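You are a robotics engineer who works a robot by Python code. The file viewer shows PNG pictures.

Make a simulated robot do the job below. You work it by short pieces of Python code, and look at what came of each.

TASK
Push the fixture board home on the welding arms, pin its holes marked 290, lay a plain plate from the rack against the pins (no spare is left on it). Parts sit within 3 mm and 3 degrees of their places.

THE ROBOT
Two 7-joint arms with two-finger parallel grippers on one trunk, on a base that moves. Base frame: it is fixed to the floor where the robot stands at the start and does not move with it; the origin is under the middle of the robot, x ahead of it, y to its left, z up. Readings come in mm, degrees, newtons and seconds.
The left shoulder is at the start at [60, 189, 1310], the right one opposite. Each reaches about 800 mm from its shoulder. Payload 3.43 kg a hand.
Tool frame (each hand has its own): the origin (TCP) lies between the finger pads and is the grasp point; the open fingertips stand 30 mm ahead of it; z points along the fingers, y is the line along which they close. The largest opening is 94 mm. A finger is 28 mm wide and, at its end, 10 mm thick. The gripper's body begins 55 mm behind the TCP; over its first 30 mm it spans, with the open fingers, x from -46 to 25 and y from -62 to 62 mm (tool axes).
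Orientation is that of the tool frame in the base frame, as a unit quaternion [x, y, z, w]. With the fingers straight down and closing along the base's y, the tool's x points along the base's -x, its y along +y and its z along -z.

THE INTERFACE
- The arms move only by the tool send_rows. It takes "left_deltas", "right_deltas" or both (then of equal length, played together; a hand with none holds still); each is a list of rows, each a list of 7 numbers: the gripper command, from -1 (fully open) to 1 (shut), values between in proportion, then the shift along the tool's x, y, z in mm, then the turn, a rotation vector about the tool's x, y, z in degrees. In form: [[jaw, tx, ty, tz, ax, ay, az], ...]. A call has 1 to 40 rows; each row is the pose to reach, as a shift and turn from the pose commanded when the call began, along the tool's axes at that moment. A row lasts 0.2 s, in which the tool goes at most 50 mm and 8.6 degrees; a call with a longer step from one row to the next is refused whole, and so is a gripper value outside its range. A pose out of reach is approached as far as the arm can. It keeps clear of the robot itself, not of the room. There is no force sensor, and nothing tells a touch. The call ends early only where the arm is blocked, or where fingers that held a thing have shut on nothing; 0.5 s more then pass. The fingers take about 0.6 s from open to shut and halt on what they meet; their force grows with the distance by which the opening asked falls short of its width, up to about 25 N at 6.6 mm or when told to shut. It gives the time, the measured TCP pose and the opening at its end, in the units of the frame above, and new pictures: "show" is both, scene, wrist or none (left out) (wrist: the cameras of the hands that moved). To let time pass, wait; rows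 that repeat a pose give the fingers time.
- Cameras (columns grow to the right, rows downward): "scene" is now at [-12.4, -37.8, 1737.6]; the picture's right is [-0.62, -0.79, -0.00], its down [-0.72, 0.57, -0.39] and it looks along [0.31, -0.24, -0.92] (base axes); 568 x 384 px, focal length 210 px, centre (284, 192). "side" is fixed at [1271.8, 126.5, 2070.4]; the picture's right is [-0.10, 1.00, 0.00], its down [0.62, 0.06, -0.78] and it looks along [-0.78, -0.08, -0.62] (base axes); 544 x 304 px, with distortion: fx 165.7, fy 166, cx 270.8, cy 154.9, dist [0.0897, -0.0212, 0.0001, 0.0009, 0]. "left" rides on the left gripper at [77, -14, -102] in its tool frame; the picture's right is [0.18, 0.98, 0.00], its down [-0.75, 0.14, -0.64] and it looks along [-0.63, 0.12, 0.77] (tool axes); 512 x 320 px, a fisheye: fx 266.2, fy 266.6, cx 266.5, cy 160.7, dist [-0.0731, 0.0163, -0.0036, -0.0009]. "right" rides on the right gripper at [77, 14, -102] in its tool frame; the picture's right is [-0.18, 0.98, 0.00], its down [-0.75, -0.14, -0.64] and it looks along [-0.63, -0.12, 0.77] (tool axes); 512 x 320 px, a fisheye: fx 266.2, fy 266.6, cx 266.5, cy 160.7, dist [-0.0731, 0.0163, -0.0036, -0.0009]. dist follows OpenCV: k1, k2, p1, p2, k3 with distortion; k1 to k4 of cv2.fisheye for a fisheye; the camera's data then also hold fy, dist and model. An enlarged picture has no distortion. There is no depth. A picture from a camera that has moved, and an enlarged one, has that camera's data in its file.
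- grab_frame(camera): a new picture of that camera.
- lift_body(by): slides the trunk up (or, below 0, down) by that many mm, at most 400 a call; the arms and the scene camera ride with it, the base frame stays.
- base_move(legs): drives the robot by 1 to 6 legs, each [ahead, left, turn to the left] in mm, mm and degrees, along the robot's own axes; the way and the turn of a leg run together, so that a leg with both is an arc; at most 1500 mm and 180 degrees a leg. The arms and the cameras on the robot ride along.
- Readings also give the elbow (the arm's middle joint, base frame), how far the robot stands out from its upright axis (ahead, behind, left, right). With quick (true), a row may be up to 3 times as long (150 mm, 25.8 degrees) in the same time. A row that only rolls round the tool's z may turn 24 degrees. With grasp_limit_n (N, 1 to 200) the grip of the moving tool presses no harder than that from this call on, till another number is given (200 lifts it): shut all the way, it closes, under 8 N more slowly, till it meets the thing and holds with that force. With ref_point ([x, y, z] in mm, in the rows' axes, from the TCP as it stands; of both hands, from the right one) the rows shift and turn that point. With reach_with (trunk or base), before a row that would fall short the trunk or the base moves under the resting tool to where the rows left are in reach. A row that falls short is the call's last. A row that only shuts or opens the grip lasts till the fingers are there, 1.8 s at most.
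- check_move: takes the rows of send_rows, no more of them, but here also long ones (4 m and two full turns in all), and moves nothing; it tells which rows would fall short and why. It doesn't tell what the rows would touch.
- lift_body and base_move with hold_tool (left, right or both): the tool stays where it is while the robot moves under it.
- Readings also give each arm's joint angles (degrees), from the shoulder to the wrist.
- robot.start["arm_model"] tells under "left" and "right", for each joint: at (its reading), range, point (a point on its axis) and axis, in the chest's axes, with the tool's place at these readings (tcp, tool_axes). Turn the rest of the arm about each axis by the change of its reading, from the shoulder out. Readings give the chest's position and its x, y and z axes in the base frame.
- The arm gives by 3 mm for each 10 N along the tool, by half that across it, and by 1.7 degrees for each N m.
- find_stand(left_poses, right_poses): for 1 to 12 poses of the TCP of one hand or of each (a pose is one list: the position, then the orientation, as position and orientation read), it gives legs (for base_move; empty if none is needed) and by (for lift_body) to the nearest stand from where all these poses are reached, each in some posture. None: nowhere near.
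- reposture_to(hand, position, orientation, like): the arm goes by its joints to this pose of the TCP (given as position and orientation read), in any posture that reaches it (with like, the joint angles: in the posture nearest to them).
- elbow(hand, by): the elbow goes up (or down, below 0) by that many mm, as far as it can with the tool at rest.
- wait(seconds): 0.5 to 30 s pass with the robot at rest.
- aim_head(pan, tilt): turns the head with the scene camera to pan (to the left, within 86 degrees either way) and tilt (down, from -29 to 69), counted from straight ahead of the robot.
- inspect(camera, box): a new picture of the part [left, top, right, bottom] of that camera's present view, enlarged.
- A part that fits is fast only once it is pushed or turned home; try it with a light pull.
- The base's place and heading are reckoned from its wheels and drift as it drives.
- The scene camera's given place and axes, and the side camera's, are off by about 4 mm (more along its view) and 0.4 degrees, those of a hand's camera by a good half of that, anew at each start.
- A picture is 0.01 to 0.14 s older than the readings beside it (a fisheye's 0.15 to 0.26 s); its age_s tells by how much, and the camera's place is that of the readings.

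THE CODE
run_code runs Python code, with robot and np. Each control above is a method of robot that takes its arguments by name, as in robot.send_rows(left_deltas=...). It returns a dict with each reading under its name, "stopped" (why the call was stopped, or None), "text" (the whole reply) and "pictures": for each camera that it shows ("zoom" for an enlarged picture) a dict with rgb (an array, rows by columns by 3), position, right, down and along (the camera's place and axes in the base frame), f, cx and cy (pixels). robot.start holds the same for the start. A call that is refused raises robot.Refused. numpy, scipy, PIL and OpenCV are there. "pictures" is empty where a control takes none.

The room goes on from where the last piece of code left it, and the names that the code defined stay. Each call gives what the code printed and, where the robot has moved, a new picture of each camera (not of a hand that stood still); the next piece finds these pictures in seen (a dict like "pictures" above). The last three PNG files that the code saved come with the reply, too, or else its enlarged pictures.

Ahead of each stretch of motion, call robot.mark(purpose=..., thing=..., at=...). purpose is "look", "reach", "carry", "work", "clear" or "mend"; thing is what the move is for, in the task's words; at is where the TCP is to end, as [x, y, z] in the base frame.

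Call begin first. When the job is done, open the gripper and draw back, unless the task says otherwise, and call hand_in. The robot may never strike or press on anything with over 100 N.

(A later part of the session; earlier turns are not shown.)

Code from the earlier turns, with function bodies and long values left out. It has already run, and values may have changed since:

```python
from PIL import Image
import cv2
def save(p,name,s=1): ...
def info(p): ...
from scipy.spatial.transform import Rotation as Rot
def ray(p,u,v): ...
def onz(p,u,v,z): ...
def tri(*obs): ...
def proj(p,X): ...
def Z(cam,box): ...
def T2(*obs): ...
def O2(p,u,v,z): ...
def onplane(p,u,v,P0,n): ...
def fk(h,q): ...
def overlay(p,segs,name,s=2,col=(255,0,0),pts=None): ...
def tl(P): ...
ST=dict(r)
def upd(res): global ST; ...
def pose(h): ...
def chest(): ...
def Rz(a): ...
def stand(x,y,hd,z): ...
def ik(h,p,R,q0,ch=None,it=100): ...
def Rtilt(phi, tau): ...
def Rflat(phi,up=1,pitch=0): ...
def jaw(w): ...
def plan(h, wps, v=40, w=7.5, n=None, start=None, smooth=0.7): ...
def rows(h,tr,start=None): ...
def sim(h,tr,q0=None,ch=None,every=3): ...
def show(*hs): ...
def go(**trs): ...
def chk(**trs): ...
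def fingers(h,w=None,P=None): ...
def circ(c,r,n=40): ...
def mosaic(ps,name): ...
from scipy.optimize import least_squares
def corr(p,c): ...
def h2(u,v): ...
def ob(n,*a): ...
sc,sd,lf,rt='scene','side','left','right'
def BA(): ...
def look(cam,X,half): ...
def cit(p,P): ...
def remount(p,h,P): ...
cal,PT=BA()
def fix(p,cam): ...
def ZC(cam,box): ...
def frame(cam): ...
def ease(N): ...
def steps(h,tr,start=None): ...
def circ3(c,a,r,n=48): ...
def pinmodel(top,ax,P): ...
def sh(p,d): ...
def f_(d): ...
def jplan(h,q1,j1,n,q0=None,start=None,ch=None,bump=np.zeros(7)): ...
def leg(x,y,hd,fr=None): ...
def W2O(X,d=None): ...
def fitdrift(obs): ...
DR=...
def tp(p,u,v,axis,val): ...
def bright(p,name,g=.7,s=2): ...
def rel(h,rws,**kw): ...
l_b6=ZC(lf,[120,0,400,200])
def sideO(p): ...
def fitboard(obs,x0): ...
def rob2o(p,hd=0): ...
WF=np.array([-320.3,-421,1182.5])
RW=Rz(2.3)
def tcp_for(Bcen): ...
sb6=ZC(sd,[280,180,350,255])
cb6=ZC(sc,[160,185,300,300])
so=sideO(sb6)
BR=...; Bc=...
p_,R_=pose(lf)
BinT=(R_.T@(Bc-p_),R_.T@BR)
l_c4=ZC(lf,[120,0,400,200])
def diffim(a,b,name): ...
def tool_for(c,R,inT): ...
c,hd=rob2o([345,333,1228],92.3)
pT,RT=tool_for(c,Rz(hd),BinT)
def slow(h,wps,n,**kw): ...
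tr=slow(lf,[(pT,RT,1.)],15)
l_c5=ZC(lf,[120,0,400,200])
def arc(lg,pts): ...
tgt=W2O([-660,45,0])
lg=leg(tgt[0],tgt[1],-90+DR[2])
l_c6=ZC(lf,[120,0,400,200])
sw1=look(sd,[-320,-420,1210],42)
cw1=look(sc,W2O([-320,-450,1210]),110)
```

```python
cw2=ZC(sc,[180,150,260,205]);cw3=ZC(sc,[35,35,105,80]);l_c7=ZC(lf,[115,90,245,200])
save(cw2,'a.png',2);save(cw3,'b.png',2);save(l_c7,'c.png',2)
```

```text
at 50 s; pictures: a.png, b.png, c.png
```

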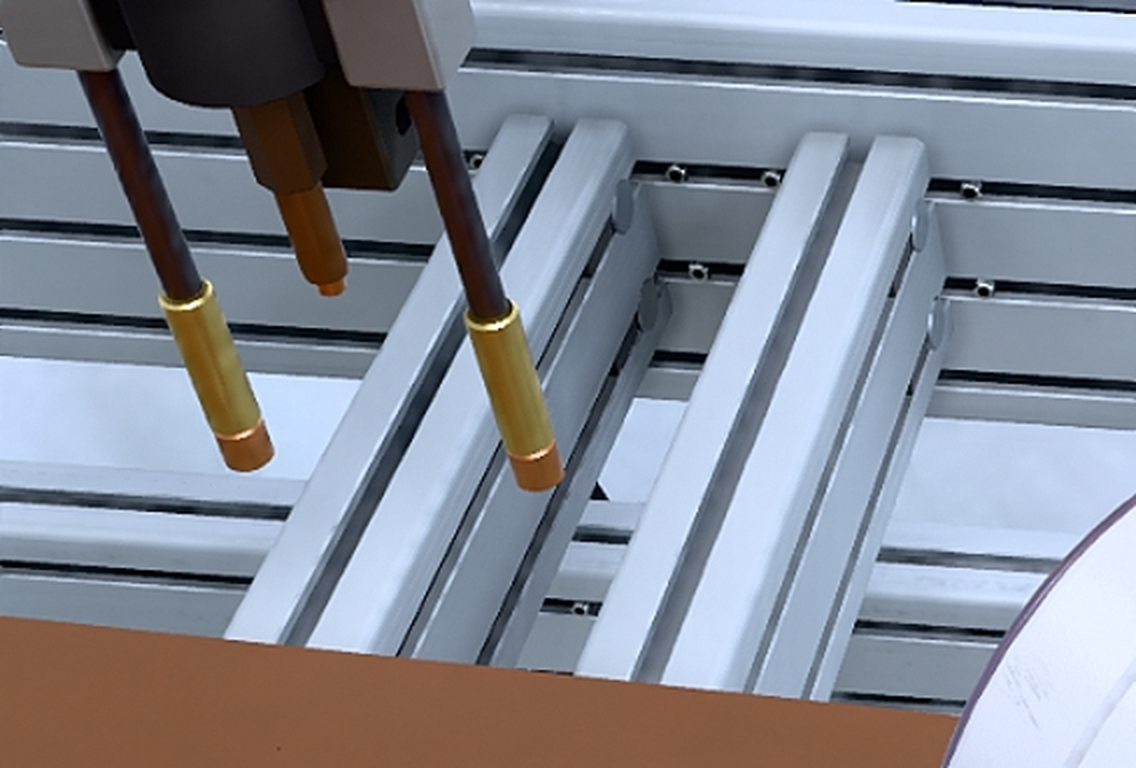

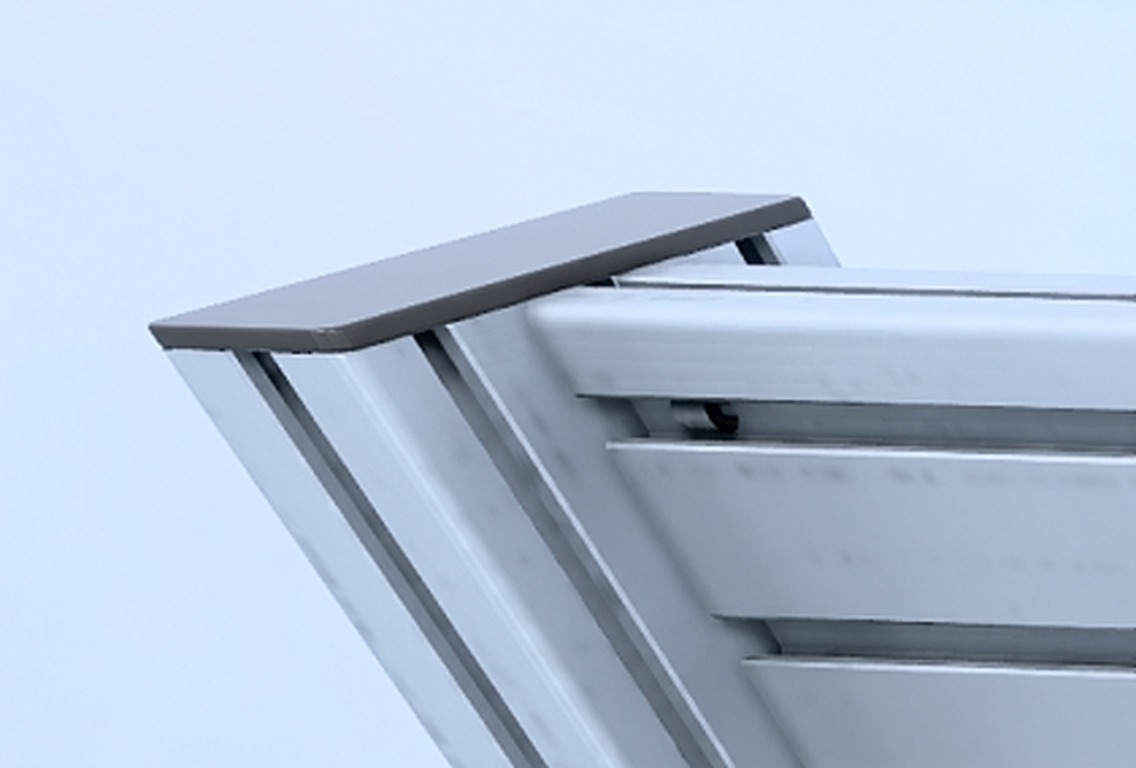

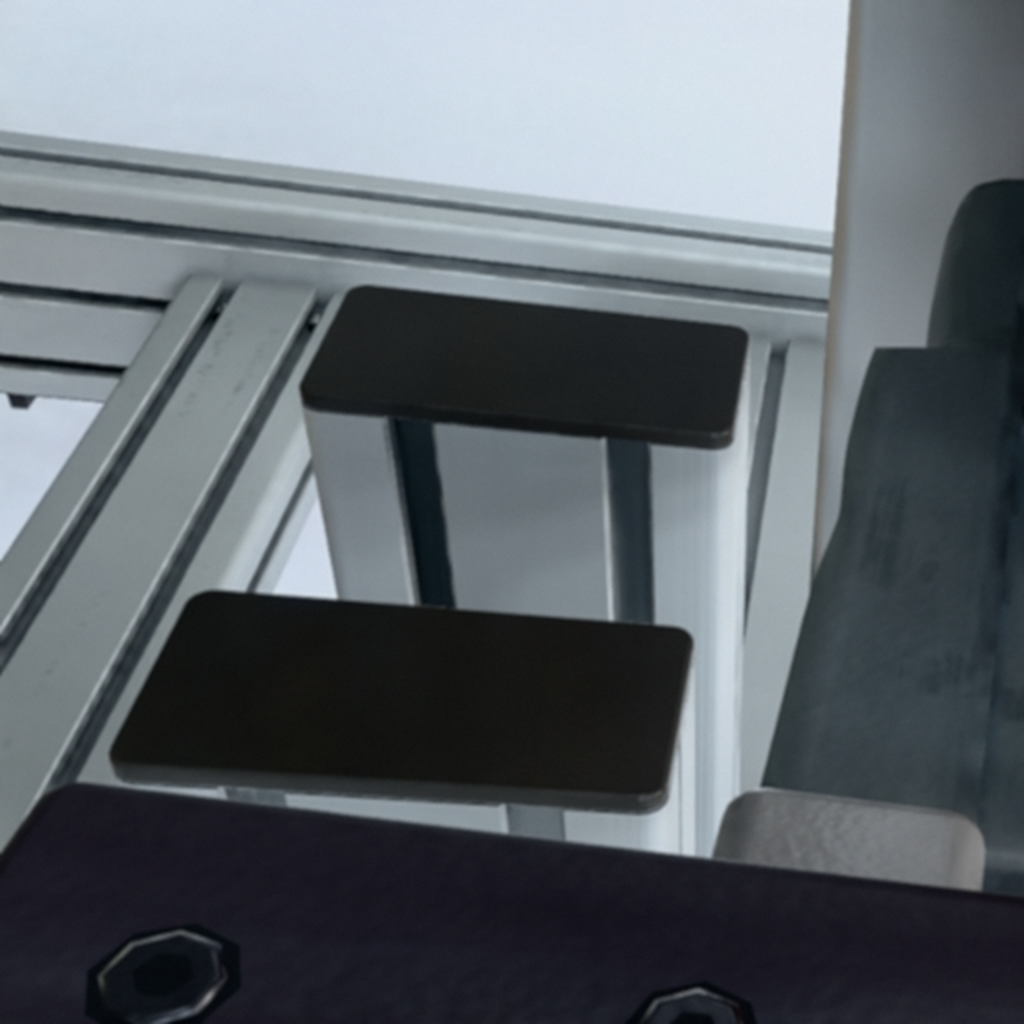

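```python
PT['Asb']=np.array([-263.,-676.2,1181.2]);PT['Bsb']=np.array([-357.1,-680.4,1181.2])
DR=fitdrift([('tip1',cw2,250,458),('tip2',cw2,540,478),('tip0',cw2,332,291),('Asb',cw2,566,118),('Bsb',cw2,862,136),('postF',cw3,143,325),('postB',cw3,634,191)])
so=sideO(sw1)
Bc,BR=fitboard([(cw1,'290b',345,432),(cw1,'290c',154,627),(cw1,'230a',679,515),(cw1,'230b',365,481),(cw1,'230c',267,550),
 (so,'290a',633,207),(so,'290b',557,351),(so,'290c',734,375),(so,'230a',664,226),(so,'230b',611,333),(so,'230c',672,353)],[-325,-305,1228,0,0,0])
p_,R_=pose(lf);print('by hand',(p_+R_@BinT[0]).round(1),Rot.from_matrix(R_@BinT[1]).as_euler('ZYX',degrees=True).round(2))
WFo=W2O(WF);RWo=Rz(2.3+DR[2]);print('WFo',WFo,'board in welder frame',(RWo.T@(Bc-WFo)).round(1),(RWo.T@(p_+R_@BinT[0]-WFo)).round(1))
print('slots',[(RWo.T@(O2(cw2,u,v,1182.5)-WFo)).round(1) for u,v in[(566,118),(294,645),(862,136),(648,682)]])
def f(x):
    o=x[:3];w,hh=x[3],x[4];s=46.9
    M=[(s+w/2,-hh),(s+w/2,0),(s-w/2,0),(s-w/2,-hh),(-s+w/2,-hh),(-s+w/2,0),(-s-w/2,0),(-s-w/2,-hh)]
    uv=[(352,284),(749,327),(730,435),(298,396),(195,590),(695,628),(663,796),(105,761)]
    return (proj(l_c7,[WFo+RWo@(o+[a,0,b]) for a,b in M])-np.array([h2(*u) for u in uv])).ravel()
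s=least_squares(f,[0,0,0,40,80]);print('arms by hand cam',s.x.round(1),s.fun.round(1))
```

```text
drift [1.3  4.23 1.63] res mm [-0.2  0.6 -0.4  0.3  0.6 -0.3 -1.4 -0.3 -1.5 -0.4  3.3  3.  -1.6  2.5]
rms px 0.41
centre [-328.1 -305.  1230.9] yaw,pitchY,rollX [1.9  0.04 0.16]
by hand [-327.4 -308.  1230.1] [ 1.8  -0.15 -0.06]
WFo [-306.90947493 -425.70553247 1182.5       ] board in welder frame [-12.9 121.9  48.4] [-12.4 118.8  47.6]
slots [array([  44.7, -255.3,    0. ]), array([ 42.3, -26.4,   0. ]), array([ -49.4, -255.4,    0. ]), array([-52.1, -22.8,   0. ])]
arms by hand cam [-3.4  3.7 -2.1 38.3 77.7] [ 0.9  0.7  0.3  1.  -0.1  0.4 -0.3 -1.5  0.  -0.8 -0.4 -0.   0.   0.1 -0.3  0.3]
at 50 s; pictures: none, as the robot has not moved
```

```python
def dirz(p,a,b,z): d=O2(p,*a,z)-O2(p,*b,z);return round(float(np.degrees(np.arctan2(d[1],d[0]))),2)
print('beam',dirz(cw1,(150,131),(1136,188),1225),dirz(cw2,(0,142),(1136,210),1160),dirz(cw2,(465,69),(1136,99),1200),'board',dirz(cw2,(0,616),(960,715),1230))
RWo=Rz(4.15);WFo=W2O(WF)+RWo@[-4,3,-1.5]
Bnow=(p_+R_@BinT[0],R_@BinT[1])
pT,RT=tool_for(WFo+RWo@[0,-74+32,36],RWo,BinT);print(pT)
tr=slow(lf,[(pT,RT,1.)],9);print(steps(lf,tr));sim(lf,tr)
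pH,RH=tool_for(WFo+RWo@[0,-74-10,8],RWo,BinT);chk(left=tr+[(pH,RH,1.)])
res=go(left=tr)
l_c8=ZC(lf,[110,0,330,130]);save(l_c8,'a.png',2)
sw2=look(sd,[-320,-500,1210],32);save(sw2,'b.png',2)
cw4=look(sc,W2O([-320,-500,1210]),75);save(cw4,'c.png',2)
```

```text
beam 3.94 4.22 5.42 board 1.89
[-448.62352212 -474.01937034 1215.88539012]
(9, np.float64(26.4), np.float64(0.4))
0 [-468. -316. 1228.] [ -34.   26.   38.   94.  123. -108. -109.] err 0.0 elb [-596. -213. 1448.] wr [-672. -325. 1211.]
3 [-460. -380. 1223.] [ -28.   35.   32.   83.  116. -109. -117.] err 0.0 elb [-587. -247. 1424.] wr [-664. -392. 1206.]
6 [-451. -455. 1217.] [ -22.   49.   24.   67.  108. -111. -129.] err 0.0 elb [-577. -284. 1384.] wr [-655. -471. 1201.]
8 [-449. -474. 1216.] [ -21.   53.   21.   62.  106. -111. -132.] err 0.0 elb [-574. -294. 1371.] wr [-652. -491. 1199.]
every row is in reach
stopped: None t 52.1 base [-661.4, 35.8, -90.6] chest [-655.8, 36.5, 1266.7]
left [-449.3 -474.3 1213.4] z [0.994 0.077 0.083] y [-0.083 -0.01   0.997] w 16.4 q [-21.1, 53.0, 20.9, 63.2, 106.4, -111.0, -131.1] elb [-573.0, -292.6, 1374.8]
 err left [-0.7 -0.3 -2.5] [-0.19 -0.11 -0.35]
at 52 s; pictures: scene, left, side, a.png, b.png, c.png
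```

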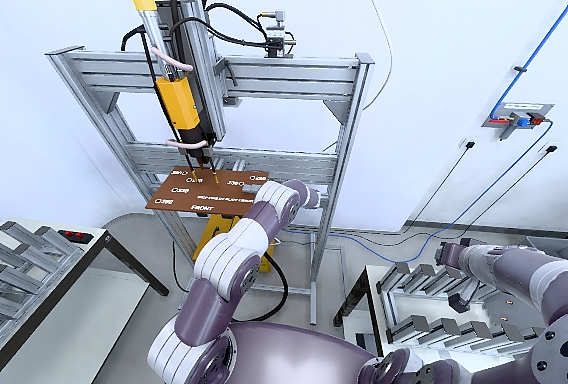

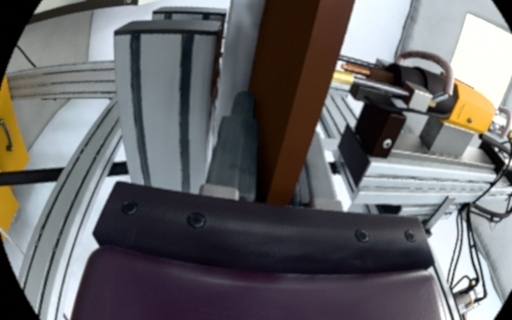

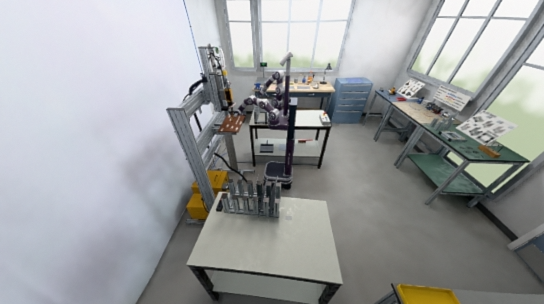

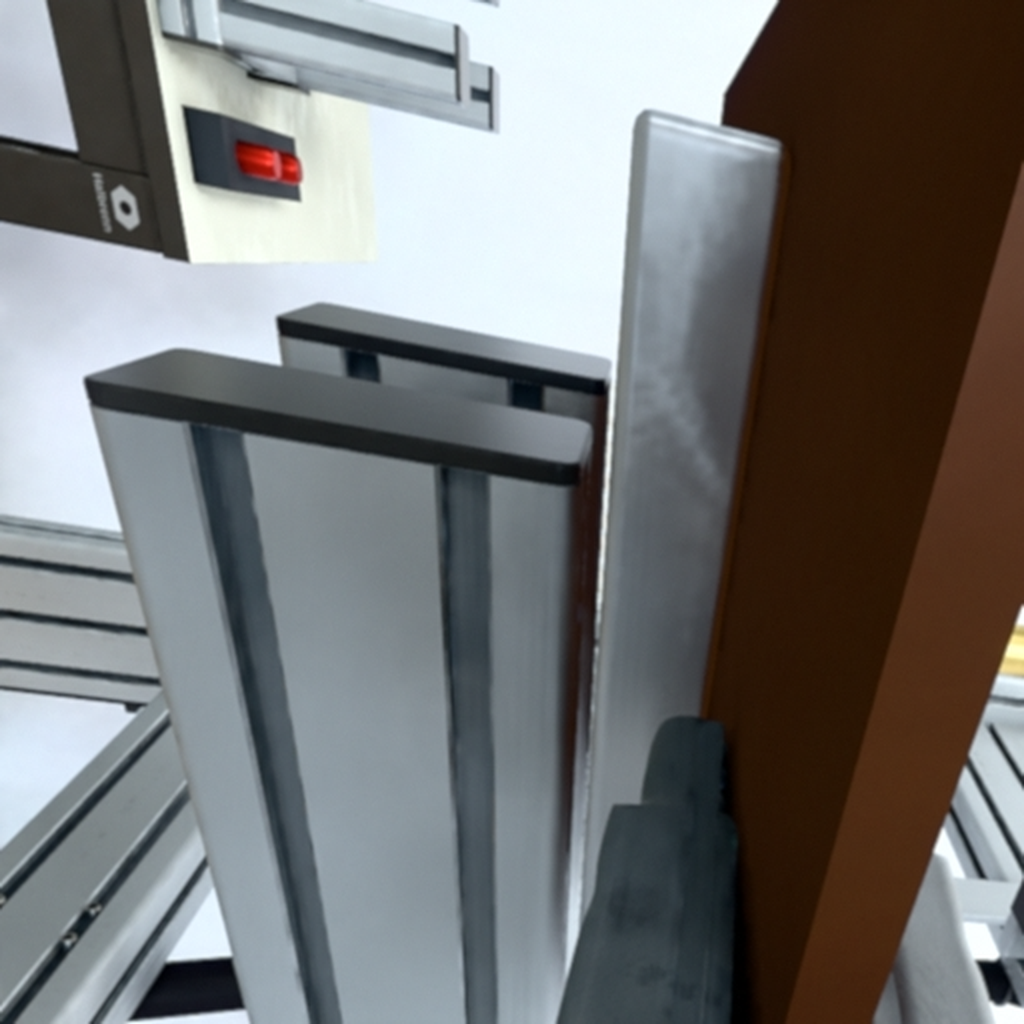

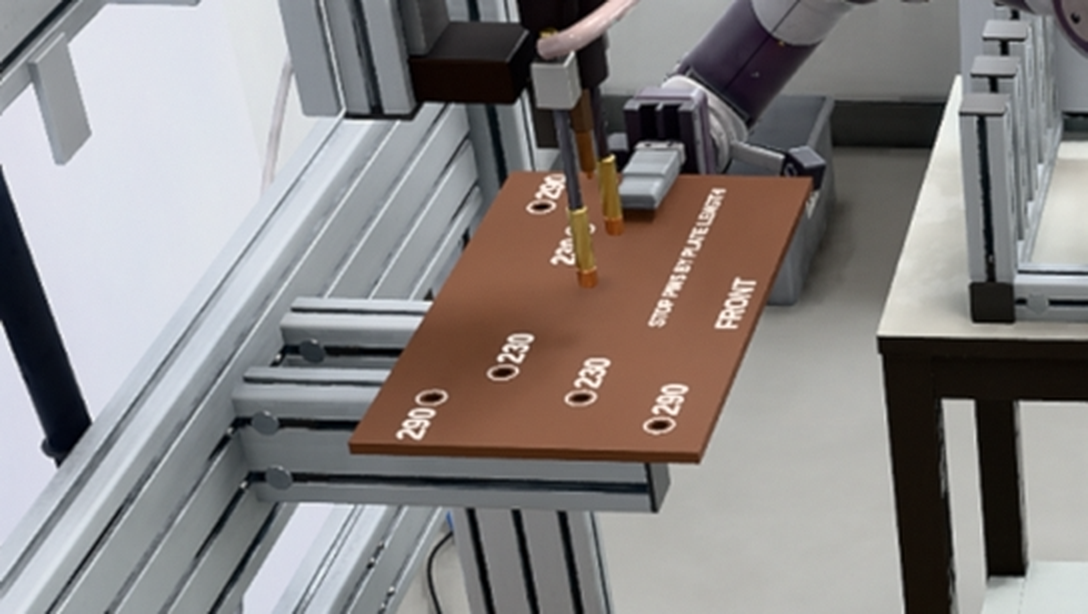

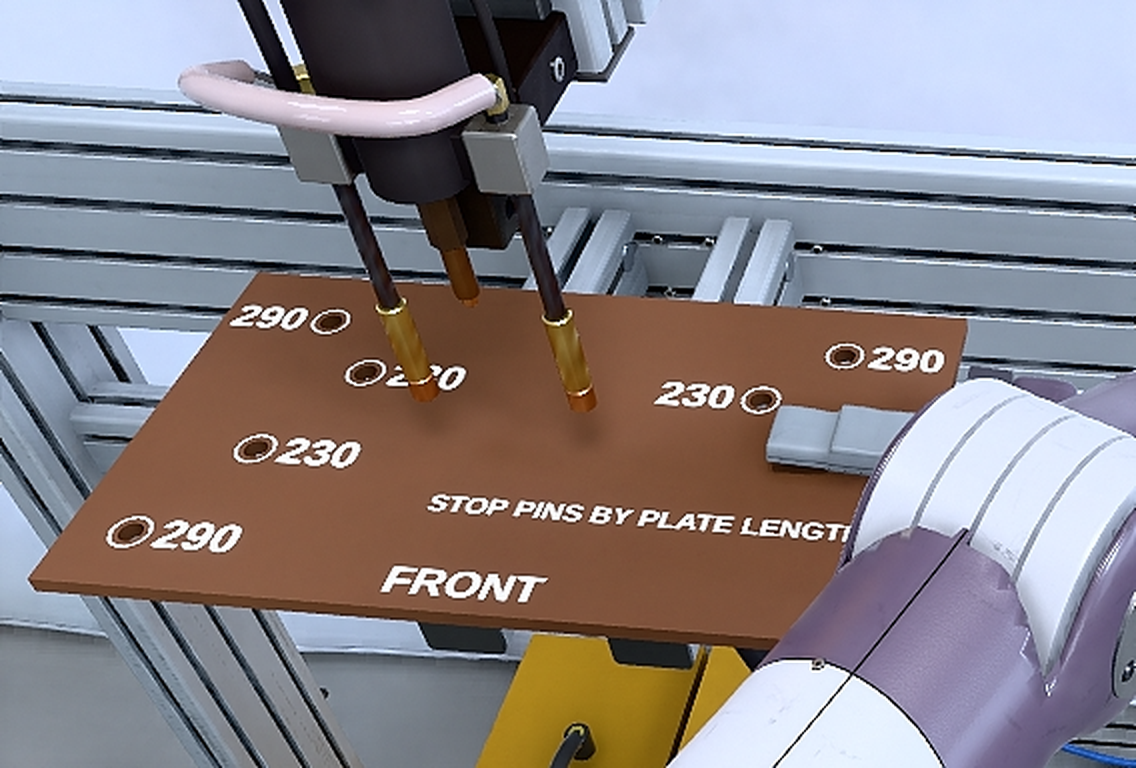

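```python
so=sideO(sw2)
Bc,BR=fitboard([(cw4,'290a',845,356),(cw4,'290b',331,321),(cw4,'290c',130,532),(cw4,'230a',761,400),(cw4,'230b',366,373),(cw4,'230c',255,448),
 (so,'290a',541,207),(so,'290b',431,398),(so,'290c',659,425),(so,'230b',503,373),(so,'230c',581,398)],[-310,-465,1217,0,0,4])
p_,R_=pose(lf);print('board in welder frame: cams',(RWo.T@(Bc-WFo)).round(1),'hand',(RWo.T@(p_+R_@BinT[0]-WFo)).round(1),Rot.from_matrix(R_@BinT[1]).as_euler('ZYX',degrees=True).round(2))
print('slots',[(RWo.T@(O2(cw4,u,v,1181.5)-WFo)).round(1) for u,v in[(597,209),(758,219)]])
def f(x):
    o=x[:3];w,hh=38.5,78;s=46.9
    M=[(s+w/2,-hh),(s+w/2,0),(s-w/2,0),(s-w/2,-hh),(-s+w/2,-hh),(-s+w/2,0),(-s-w/2,0),(-s-w/2,-hh)]
    uv=[(318,301),(612,361),(608,380),(274,318),(175,347),(594,424),(581,467),(82,379)]
    return (proj(l_c8,[WFo+RWo@(o+[a,0,b]) for a,b in M])-np.array([h2(*u) for u in uv])).ravel()
s=least_squares(f,[0,0,0]);print('arms by hand cam',s.x.round(1),s.fun.round(1))
```

```text
rms px 0.21
centre [-308.4 -462.5 1216. ] yaw,pitchY,rollX [3.99 0.05 0.12]
board in welder frame: cams [ -0.1 -39.6  35. ] hand [ -0.7 -43.1  33.7] [ 3.8  -0.09 -0.2 ]
slots [array([  49.3, -260.2,    0.5]), array([ -45.2, -259.9,    0.5])]
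arms by hand cam [ 1.1 -5.  -0.3] [ 1.8  0.2  0.6 -0.6 -0.8  0.7  0.3 -0.8  1.9 -0.1 -0.4  0.2 -0.7  0.5 -1.8 -0.1]
at 52 s; pictures: none, as the robot has not moved
```

```python
def wrel(h,seq,frameR=np.eye(3),**kw):
    # seq: (jaw, shift in frameR axes[, rotvec deg in frameR axes])
    p,R=pose(h);rw=[]
    for s in seq:
        rv=s[2] if len(s)>2 else [0,0,0]
        rw.append([s[0],*(R.T@frameR@np.array(s[1],float)),*(R.T@frameR@np.array(rv,float))])
    return rel(h,rw,**kw)
res=wrel(lf,[(1,[1.2,-2,-2],[0,0,.35]),(1,[1.2,-4,-8],[0,0,.35]),(1,[1.2,-7,-16],[0,0,.35]),(1,[1.2,-11,-23],[0,0,.35]),(1,[1.2,-15,-26.5],[0,0,.35])],RWo)
l_c9=ZC(lf,[110,0,330,130]);save(l_c9,'a.png',2)
cw5=look(sc,W2O([-320,-500,1210]),75);save(cw5,'c.png',2)
```

```text
stopped: None t 53.6 base [-661.3, 35.8, -90.6] chest [-656.1, 34.8, 1266.9]
left [-444.  -488.6 1188.6] z [0.993 0.082 0.083] y [-0.082 -0.016  0.996] w 15.8 q [-20.1, 60.0, 18.7, 57.3, 105.5, -110.8, -132.5] elb [-574.7, -305.7, 1343.2]
at 54 s; pictures: scene, left, side, a.png, c.png
```

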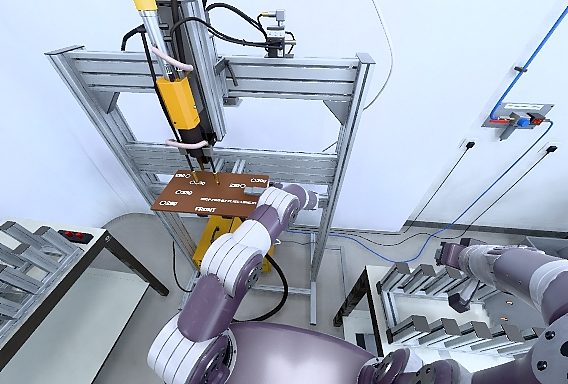

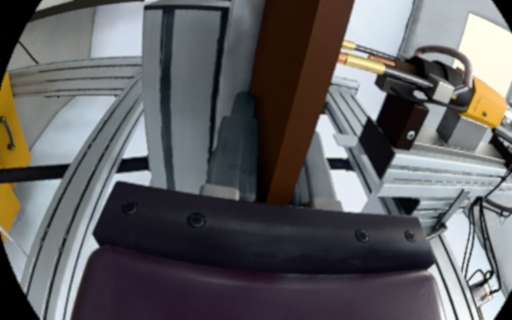

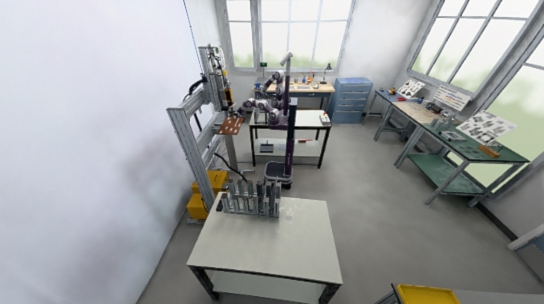

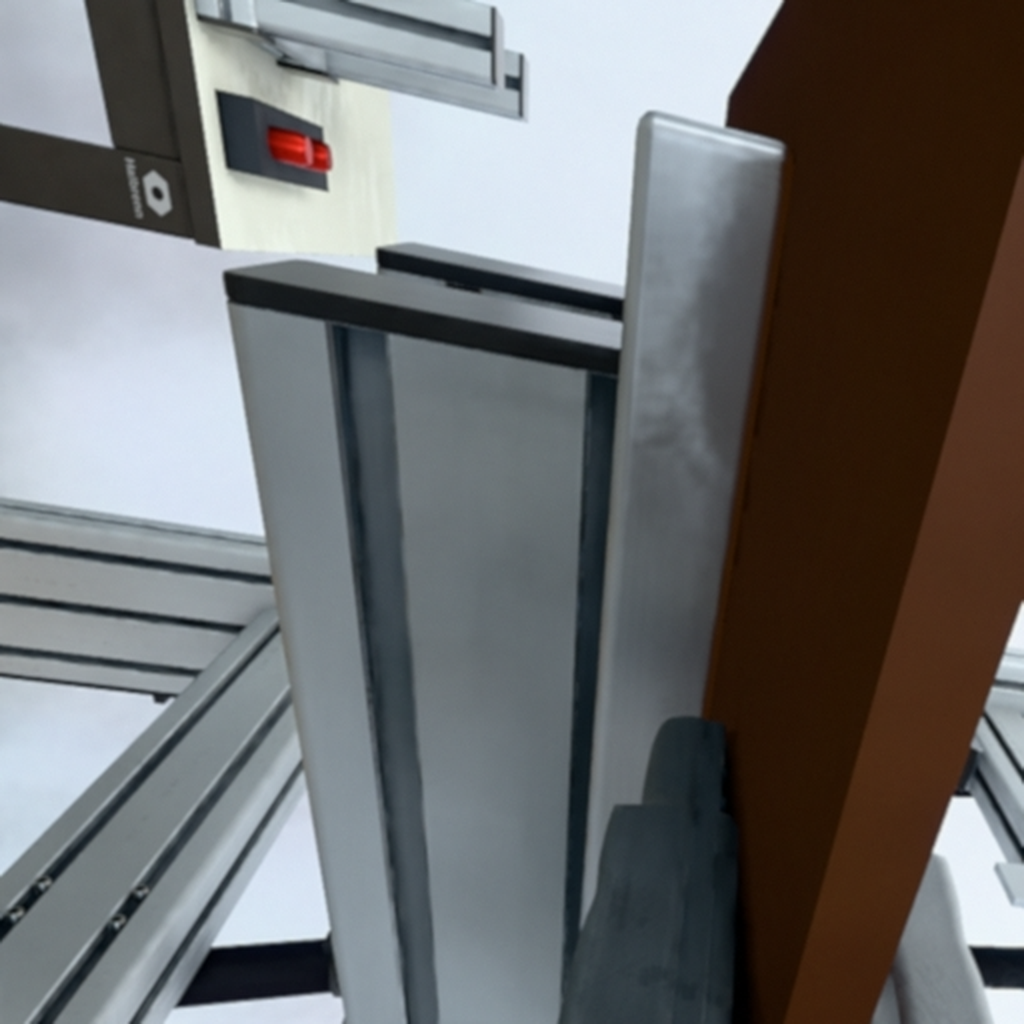

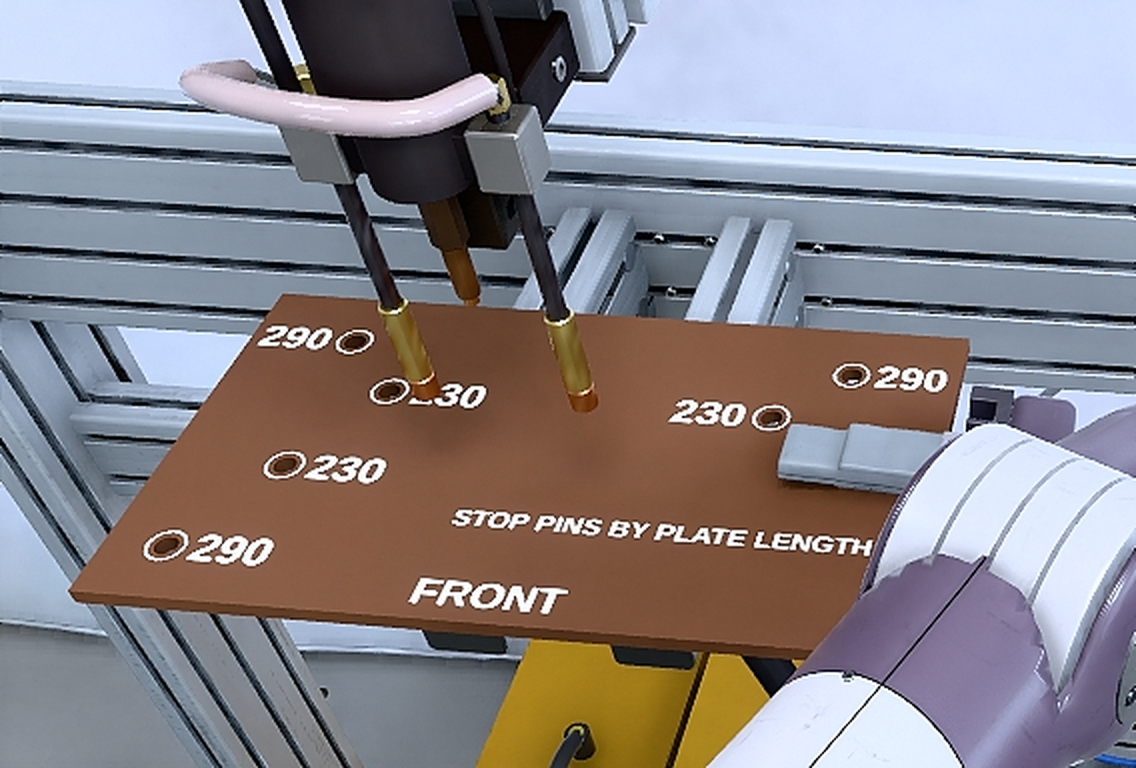

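```python
robot.mark(purpose='work',thing='fixture board',at=[-443,-512,1188])
res=wrel(lf,[(1,[0,-5,0]),(1,[0,-13,-.3]),(1,[0,-19,-.5]),(1,[0,-23,-.5]),(1,[0,-25,-.5])],RWo)
l_c10=ZC(lf,[110,0,330,130]);save(l_c10,'a.png',2)
cw6=look(sc,W2O([-320,-500,1210]),75);save(cw6,'c.png',2)
sw3=look(sd,[-320,-500,1210],32);save(sw3,'b.png',2)
```

```text
stopped: None t 54.9 base [-661.4, 36.1, -90.5] chest [-656.7, 40.1, 1267.0]
left [-442.9 -507.4 1187.4] z [0.993 0.091 0.08 ] y [-0.079 -0.016  0.997] w 16.1 q [-18.9, 66.3, 14.4, 50.5, 103.2, -111.5, -137.9] elb [-568.5, -312.7, 1322.0]
at 55 s; pictures: scene, right, left, side, a.png, c.png, b.png
```

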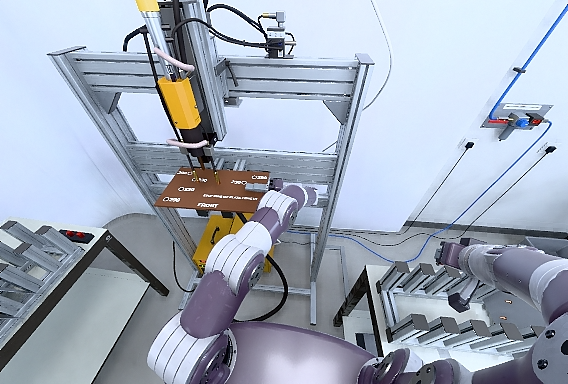

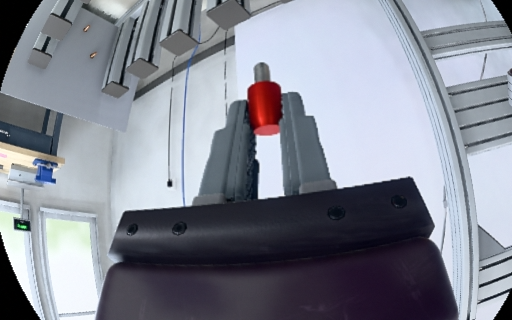

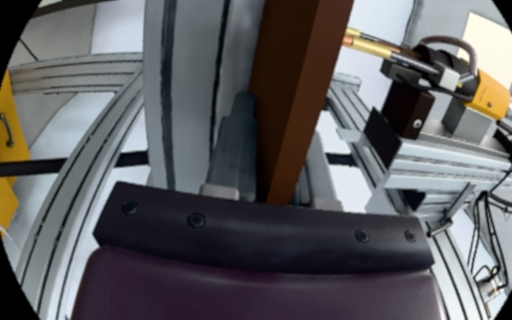

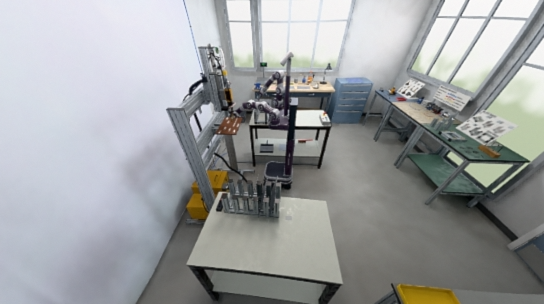

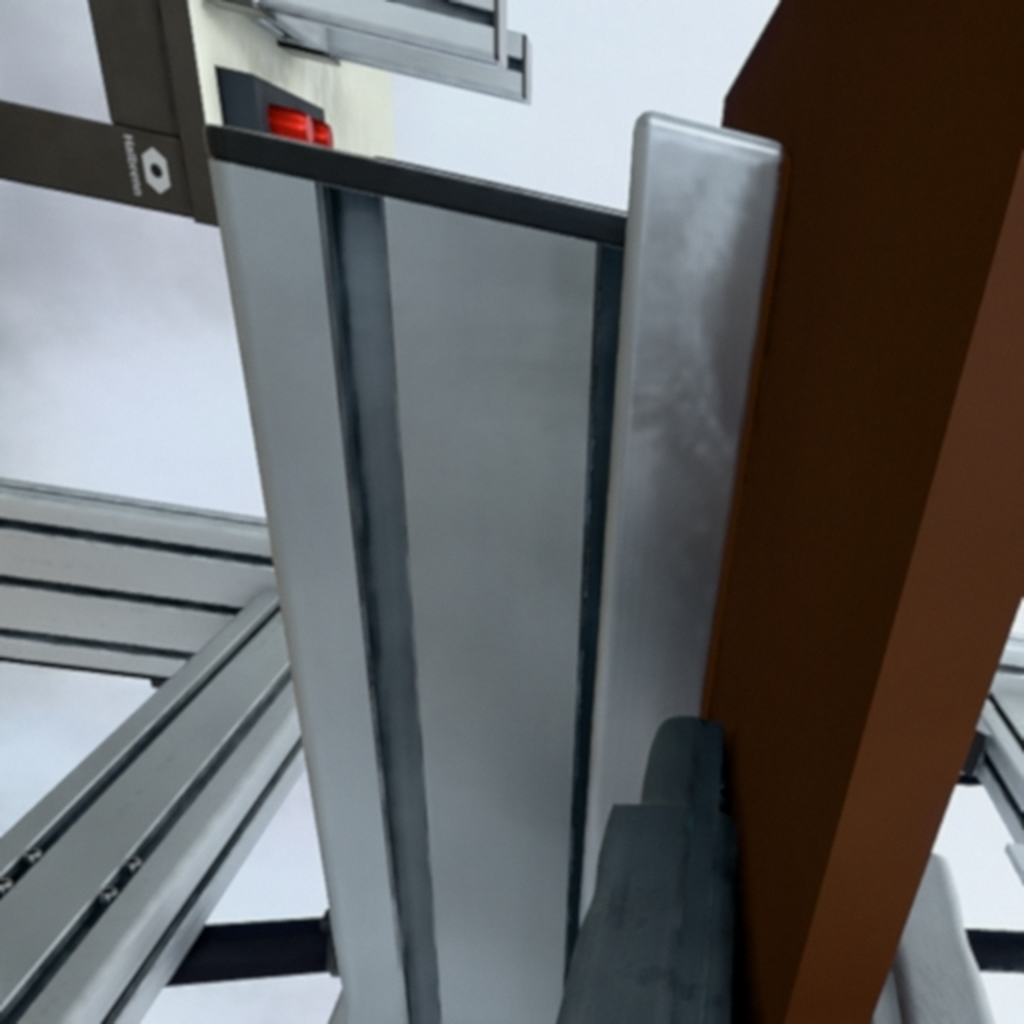

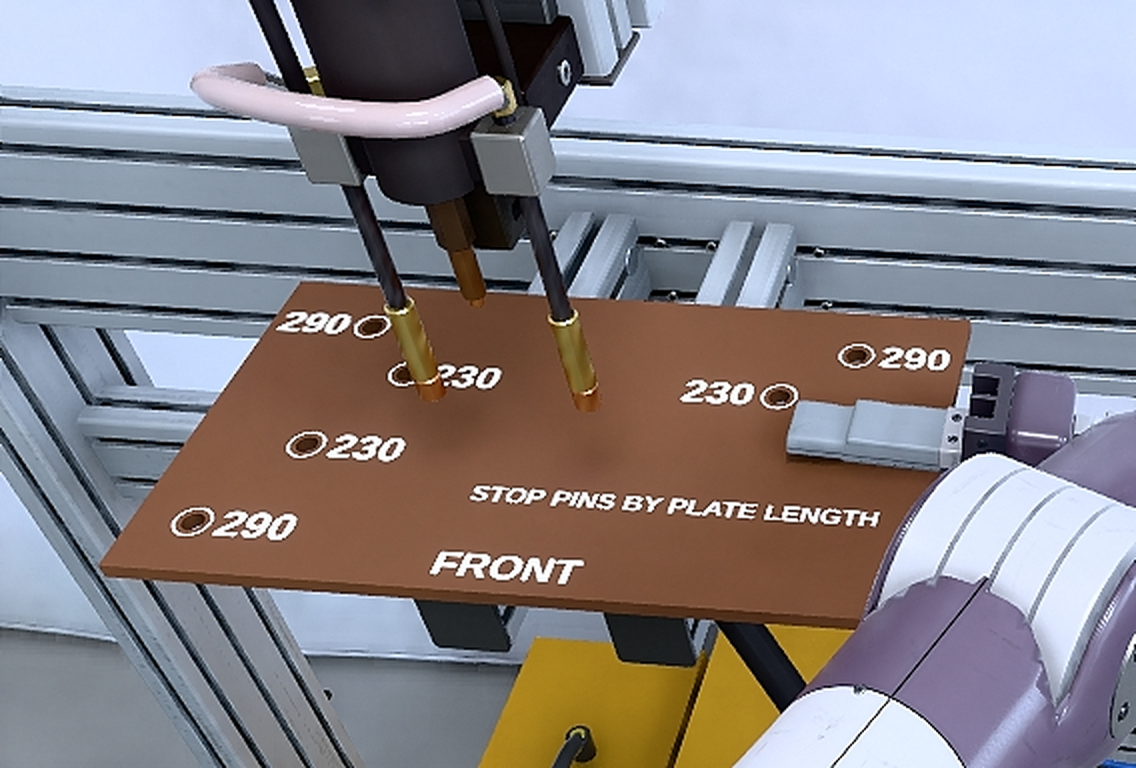

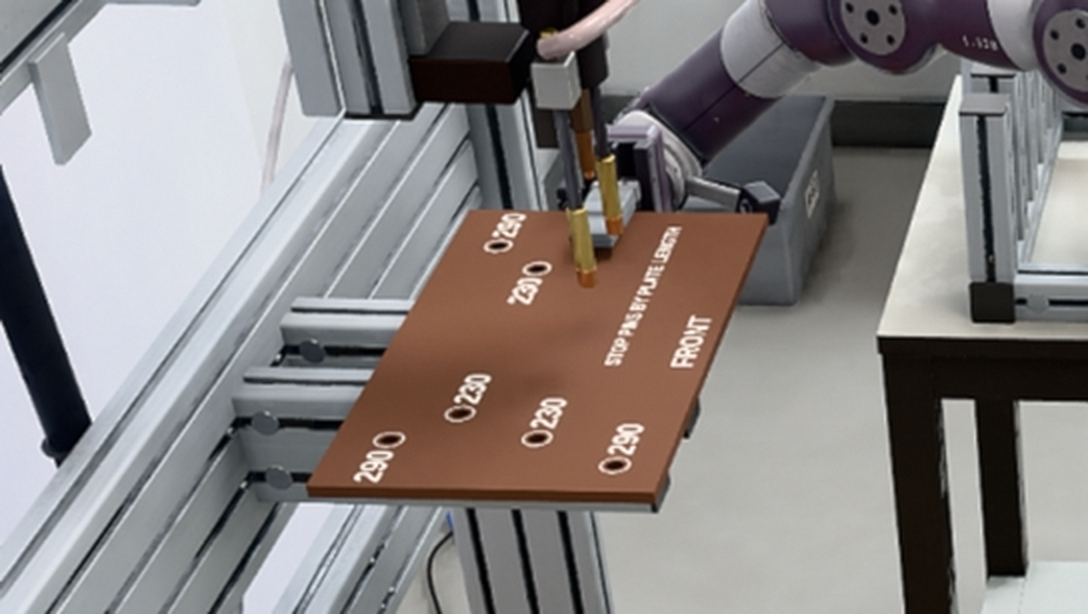

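```python
print('runner front',tp(l_c10,650,112,2,63),tp(l_c10,775,141,2,63),'arm end',tp(l_c10,625,212,2,73),tp(l_c10,207,124,2,73),'cap back',tp(l_c10,622,247,2,73))
print('before',tp(l_c9,620,347,2,73),tp(l_c9,223,273,2,73))
so=sideO(sw3)
Bc,BR=fitboard([(cw6,'290a',856,356),(cw6,'290b',372,326),(cw6,'290c',193,522),(cw6,'230a',779,397),(cw6,'230c',306,444),
 (so,'290a',498,246),(so,'290b',389,440),(so,'290c',615,465),(so,'230a',536,269),(so,'230b',460,413),(so,'230c',537,438)],[-310,-465,1217,0,0,4])
print((RWo.T@(Bc-WFo)).round(1))
print('slots',[(RWo.T@(O2(cw6,u,v,1181.5)-WFo)).round(1) for u,v in[(601,212),(761,223)]])
print('gun over board',(BR.T@(W2O(PT['tip0'])-Bc)).round(1))
# runner width from the first grip
print('runner end',[tp(l_b6,u,v,2,30) for u,v in[(470,114),(460,200),(600,143),(595,228)]])
l_c11=ZC(lf,[150,0,260,40]);bright(l_c11,'a.png');cw7=look(sc,W2O([-320,-410,1165]),28);bright(cw7,'b.png');sw4=look(sd,[-280,-410,1165],12);bright(sw4,'c.png')
```

```text
runner front [ 82.5 -30.6  63. ] [ 82.8 -13.7  63. ] arm end [ 71.4 -34.2  73. ] [ 70.2 -93.3  73. ] cap back [ 67.3 -34.3  73. ]
before [ 54.6 -33.5  73. ] [ 52.9 -94.4  73. ]
rms px 0.2
centre [-302.7 -493.9 1188.6] yaw,pitchY,rollX [ 4.69 -0.05  0.26]
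[  3.3 -71.3   7.6]
slots [array([  49.5, -261.4,    0.5]), array([ -45.7, -260. ,    0.5])]
gun over board [ -0.3  40.8 113. ]
runner end [array([ 79., -25.,  30.]), array([ 69.5, -25.3,  30. ]), array([79.3, -6.7, 30. ]), array([69.9, -5.2, 30. ])]
at 55 s; pictures: a.png, b.png, c.png
```

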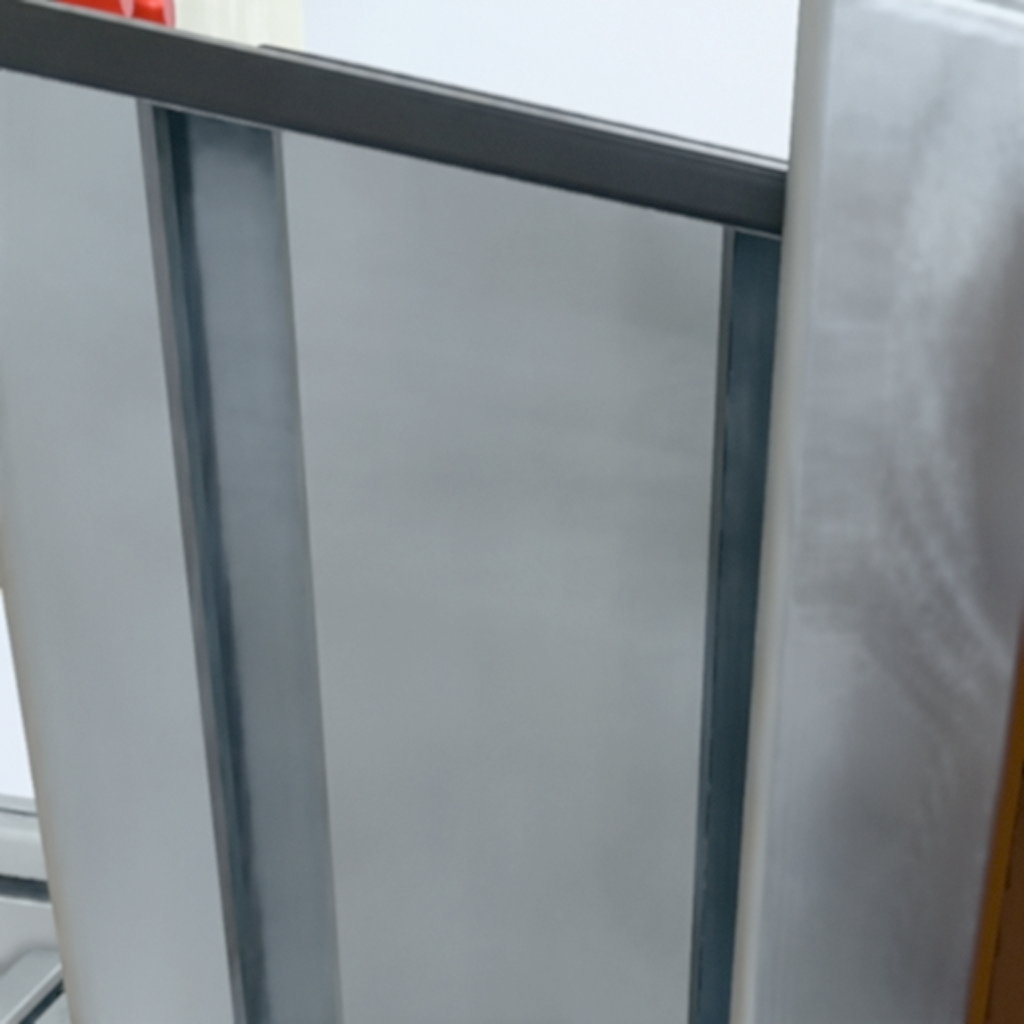

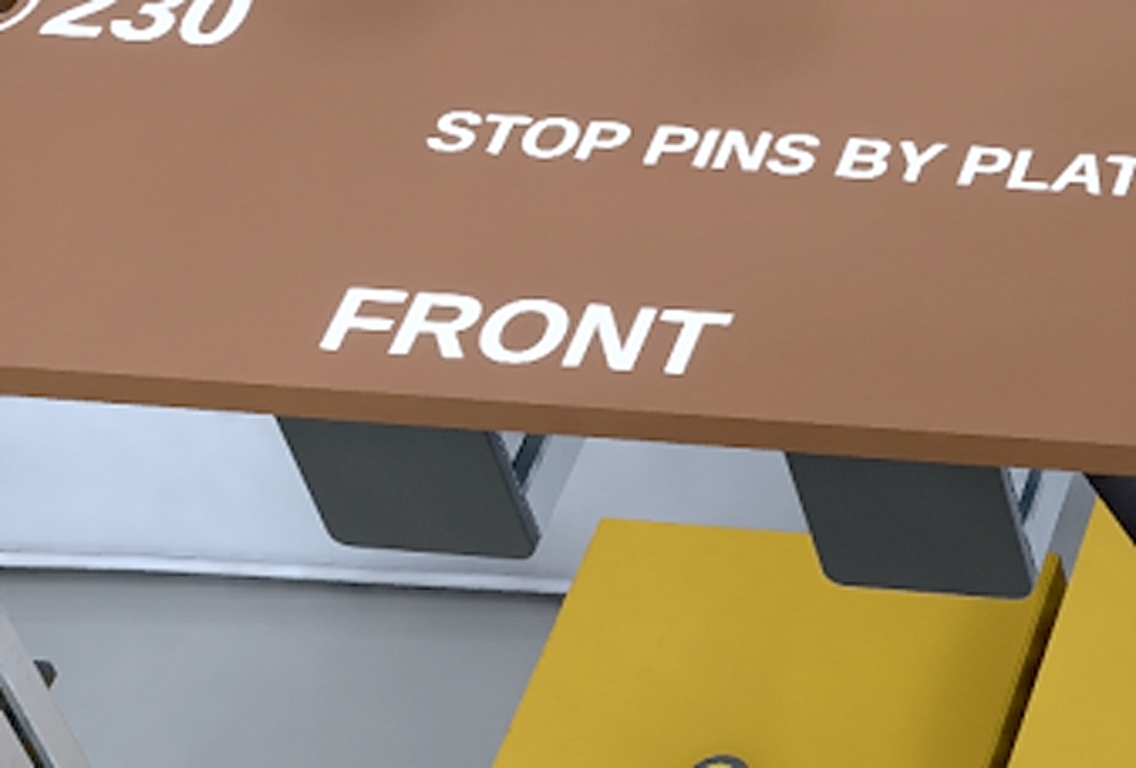

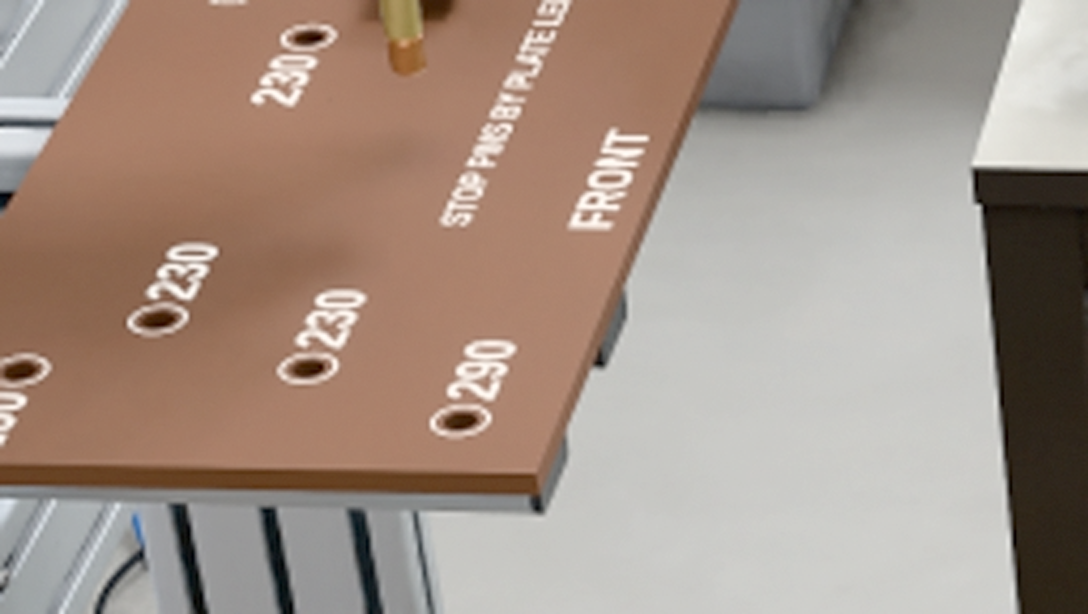

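```python
BH=np.array([-318,-491,1189.])
def bw(x,y,z=0): return BH+RW@[x,y,z]
for st in [stand(-170,80,-90,1266),stand(-150,70,-90,1266),stand(-130,70,-100,1266),stand(-170,40,-90,1266)]:
  print(st[0])
  for n,h,T,phi,q0 in [('H2',rt,bw(-130,-70,25),-85,[0,20,10,100,0,45,0]),('H2up',rt,bw(-130,-70,60),-85,[0,20,10,100,0,45,0]),('H1',lf,bw(130,-70,25),-105,[0,20,10,100,0,45,0]),('H3',lf,bw(155,75,25),-95,[0,20,10,100,0,45,0]),('p1',lf,PT['pin1'],20,[40,40,30,70,-60,45,90]),('p2',lf,PT['pin2'],20,[40,40,30,70,-60,45,90])]:
    R=Rtilt(phi,35);q,e=ik(h,T-R[:,2]*15,R,q0,st);pts=fk(h,q)[2]@st[1].T+st[0];print(n,q.round(),round(e,1),'elb',pts[3].round(),'wr',pts[5].round())
  q,e=ik(lf,bw(-8,136,5),Rflat(-87.7,1),[-50,20,20,110,60,-80,-110],st);print('plate up',q.round(),round(e,1))
  q,e=ik(lf,bw(-8,136,5),Rflat(-87.7,-1),[-50,20,20,110,60,-80,70],st);print('plate dn',q.round(),round(e,1))
p_,R_=pose(lf);j=jaw(40)
tr=[(p_+RWo@[0,0,0],R_,j)]+plan(lf,[(p_+RWo@[-45,45,0],R_,j),(p_+RWo@[-85,125,3],Rz(-15)@R_,j)],start=(p_,R_))
sim(lf,tr,every=1);chk(left=tr)
```

```text
[-170.   80. 1266.]
H2 [ 12.  34.   7.  78.  21.  29. -32.] 0.0 elb [-403. -193. 1496.] wr [-456. -440. 1394.]
H2up [ 12.  33.   4.  76.  18.  34. -29.] 0.0 elb [-402. -184. 1505.] wr [-456. -440. 1429.]
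H1 [-21.  38.   5.  74.  -7.  28.  11.] 0.0 elb [ -61. -194. 1486.] wr [-153. -434. 1394.]
H3 [-30.   8.  19. 104. -42.  21.  61.] 0.0 elb [ -43.  -89. 1548.] wr [-155. -284. 1394.]
p1 [ 28.  74.  24.  41. -50.  48. 118.] 0.0 elb [ 165. -247. 1256.] wr [ 262. -428. 1076.]
p2 [ 34.  84.  15.  32. -46.  51. 107.] 0.0 elb [ 191. -237. 1225.] wr [ 317. -427. 1076.]
plate up [ -64.   41.   21.   95.   68.  -81. -111.] 0.0
plate dn [-64.  41.  21.  95.  68. -81.  69.] 0.0
[-150.   70. 1266.]
H2 [ 15.  33.   7.  80.  24.  29. -37.] 0.0 elb [-392. -197. 1499.] wr [-456. -440. 1394.]
H2up [ 15.  32.   4.  78.  20.  34. -33.] 0.0 elb [-390. -188. 1509.] wr [-456. -440. 1429.]
H1 [-23.  37.   5.  75. -10.  28.  16.] 0.0 elb [ -51. -199. 1487.] wr [-153. -434. 1394.]
H3 [-33.   8.  20. 103. -44.  23.  66.] 0.0 elb [ -31.  -96. 1547.] wr [-155. -284. 1394.]
p1 [ 27.  68.  29.  46. -52.  46. 124.] 0.0 elb [ 176. -257. 1271.] wr [ 262. -428. 1076.]
p2 [ 32.  76.  21.  39. -50.  47. 114.] 0.0 elb [ 204. -248. 1248.] wr [ 317. -427. 1076.]
plate up [ -67.   43.   20.   92.   71.  -81. -114.] 0.0
plate dn [-67.  43.  20.  92.  71. -81.  66.] 0.0
[-130.   70. 1266.]
H2 [  5.  41.   4.  69.  21.  34. -34.] 0.0 elb [-388. -189. 1474.] wr [-456. -440. 1394.]
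H2up [  5.  41.   1.  67.  18.  40. -31.] 0.0 elb [-386. -182. 1482.] wr [-456. -440. 1429.]
H1 [-16.  31.   7.  82. -15.  25.  22.] 0.0 elb [ -44. -209. 1504.] wr [-153. -434. 1394.]
H3 [-27.   3.  22. 107. -49.  24.  73.] 0.0 elb [ -20. -108. 1553.] wr [-155. -284. 1394.]
p1 [ 38.  61.  36.  52. -58.  42. 131.] 0.0 elb [ 183. -279. 1291.] wr [ 262. -428. 1076.]
p2 [ 44.  67.  30.  46. -56.  42. 121.] 0.0 elb [ 213. -270. 1273.] wr [ 317. -427. 1076.]
plate up [ -61.   42.   20.   93.   75.  -83. -114.] 0.0
plate dn [-61.  42.  20.  93.  75. -83.  66.] 0.0
[-170.   40. 1266.]
H2 [ 13.  26.  10.  88.  26.  24. -39.] 0.0 elb [-401. -204. 1518.] wr [-456. -440. 1394.]
H2up [ 13.  25.   7.  87.  21.  30. -34.] 0.0 elb [-398. -193. 1528.] wr [-456. -440. 1429.]
H1 [-23.  30.   8.  85. -11.  23.  16.] 0.0 elb [ -58. -206. 1509.] wr [-153. -434. 1394.]
H3 [-33.   0.  24. 109. -48.  22.  70.] 0.0 elb [ -34. -101. 1555.] wr [-155. -284. 1394.]
p1 [ 31.  64.  33.  49. -57.  42. 126.] 0.0 elb [ 171. -274. 1282.] wr [ 262. -428. 1076.]
p2 [ 36.  72.  25.  42. -54.  43. 115.] 0.0 elb [ 199. -265. 1260.] wr [ 317. -427. 1076.]
plate up [ -70.   39.   23.   98.   73.  -84. -110.] 0.0
plate dn [-70.  39.  23.  98.  73. -84.  70.] 0.0
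0 [-443. -507. 1187.] [ -19.   67.   14.   50.  103. -112. -138.] err 0.0 elb [-570. -311. 1320.] wr [-646. -526. 1171.]
1 [-455. -497. 1187.] [ -21.   65.   15.   52.  105. -112. -137.] err 0.0 elb [-578. -306. 1326.] wr [-659. -515. 1171.]
2 [-479. -474. 1188.] [ -24.   64.   11.   61.  109. -113. -131.] err 0.0 elb [-594. -298. 1343.] wr [-682. -490. 1171.]
3 [-499. -450. 1188.] [ -28.   59.   15.   67.  111. -112. -126.] err 0.0 elb [-610. -282. 1361.] wr [-703. -455. 1172.]
4 [-517. -422. 1189.] [ -33.   53.   19.   75.  113. -110. -121.] err 0.0 elb [-624. -262. 1380.] wr [-721. -411. 1173.]
5 [-530. -400. 1190.] [ -37.   49.   22.   81.  114. -108. -117.] err 0.0 elb [-636. -244. 1393.] wr [-733. -373. 1173.]
6 [-537. -389. 1190.] [ -39.   47.   23.   83.  115. -107. -115.] err 0.0 elb [-641. -235. 1399.] wr [-738. -354. 1174.]
every row is in reach
at 55 s; pictures: scene, side
```

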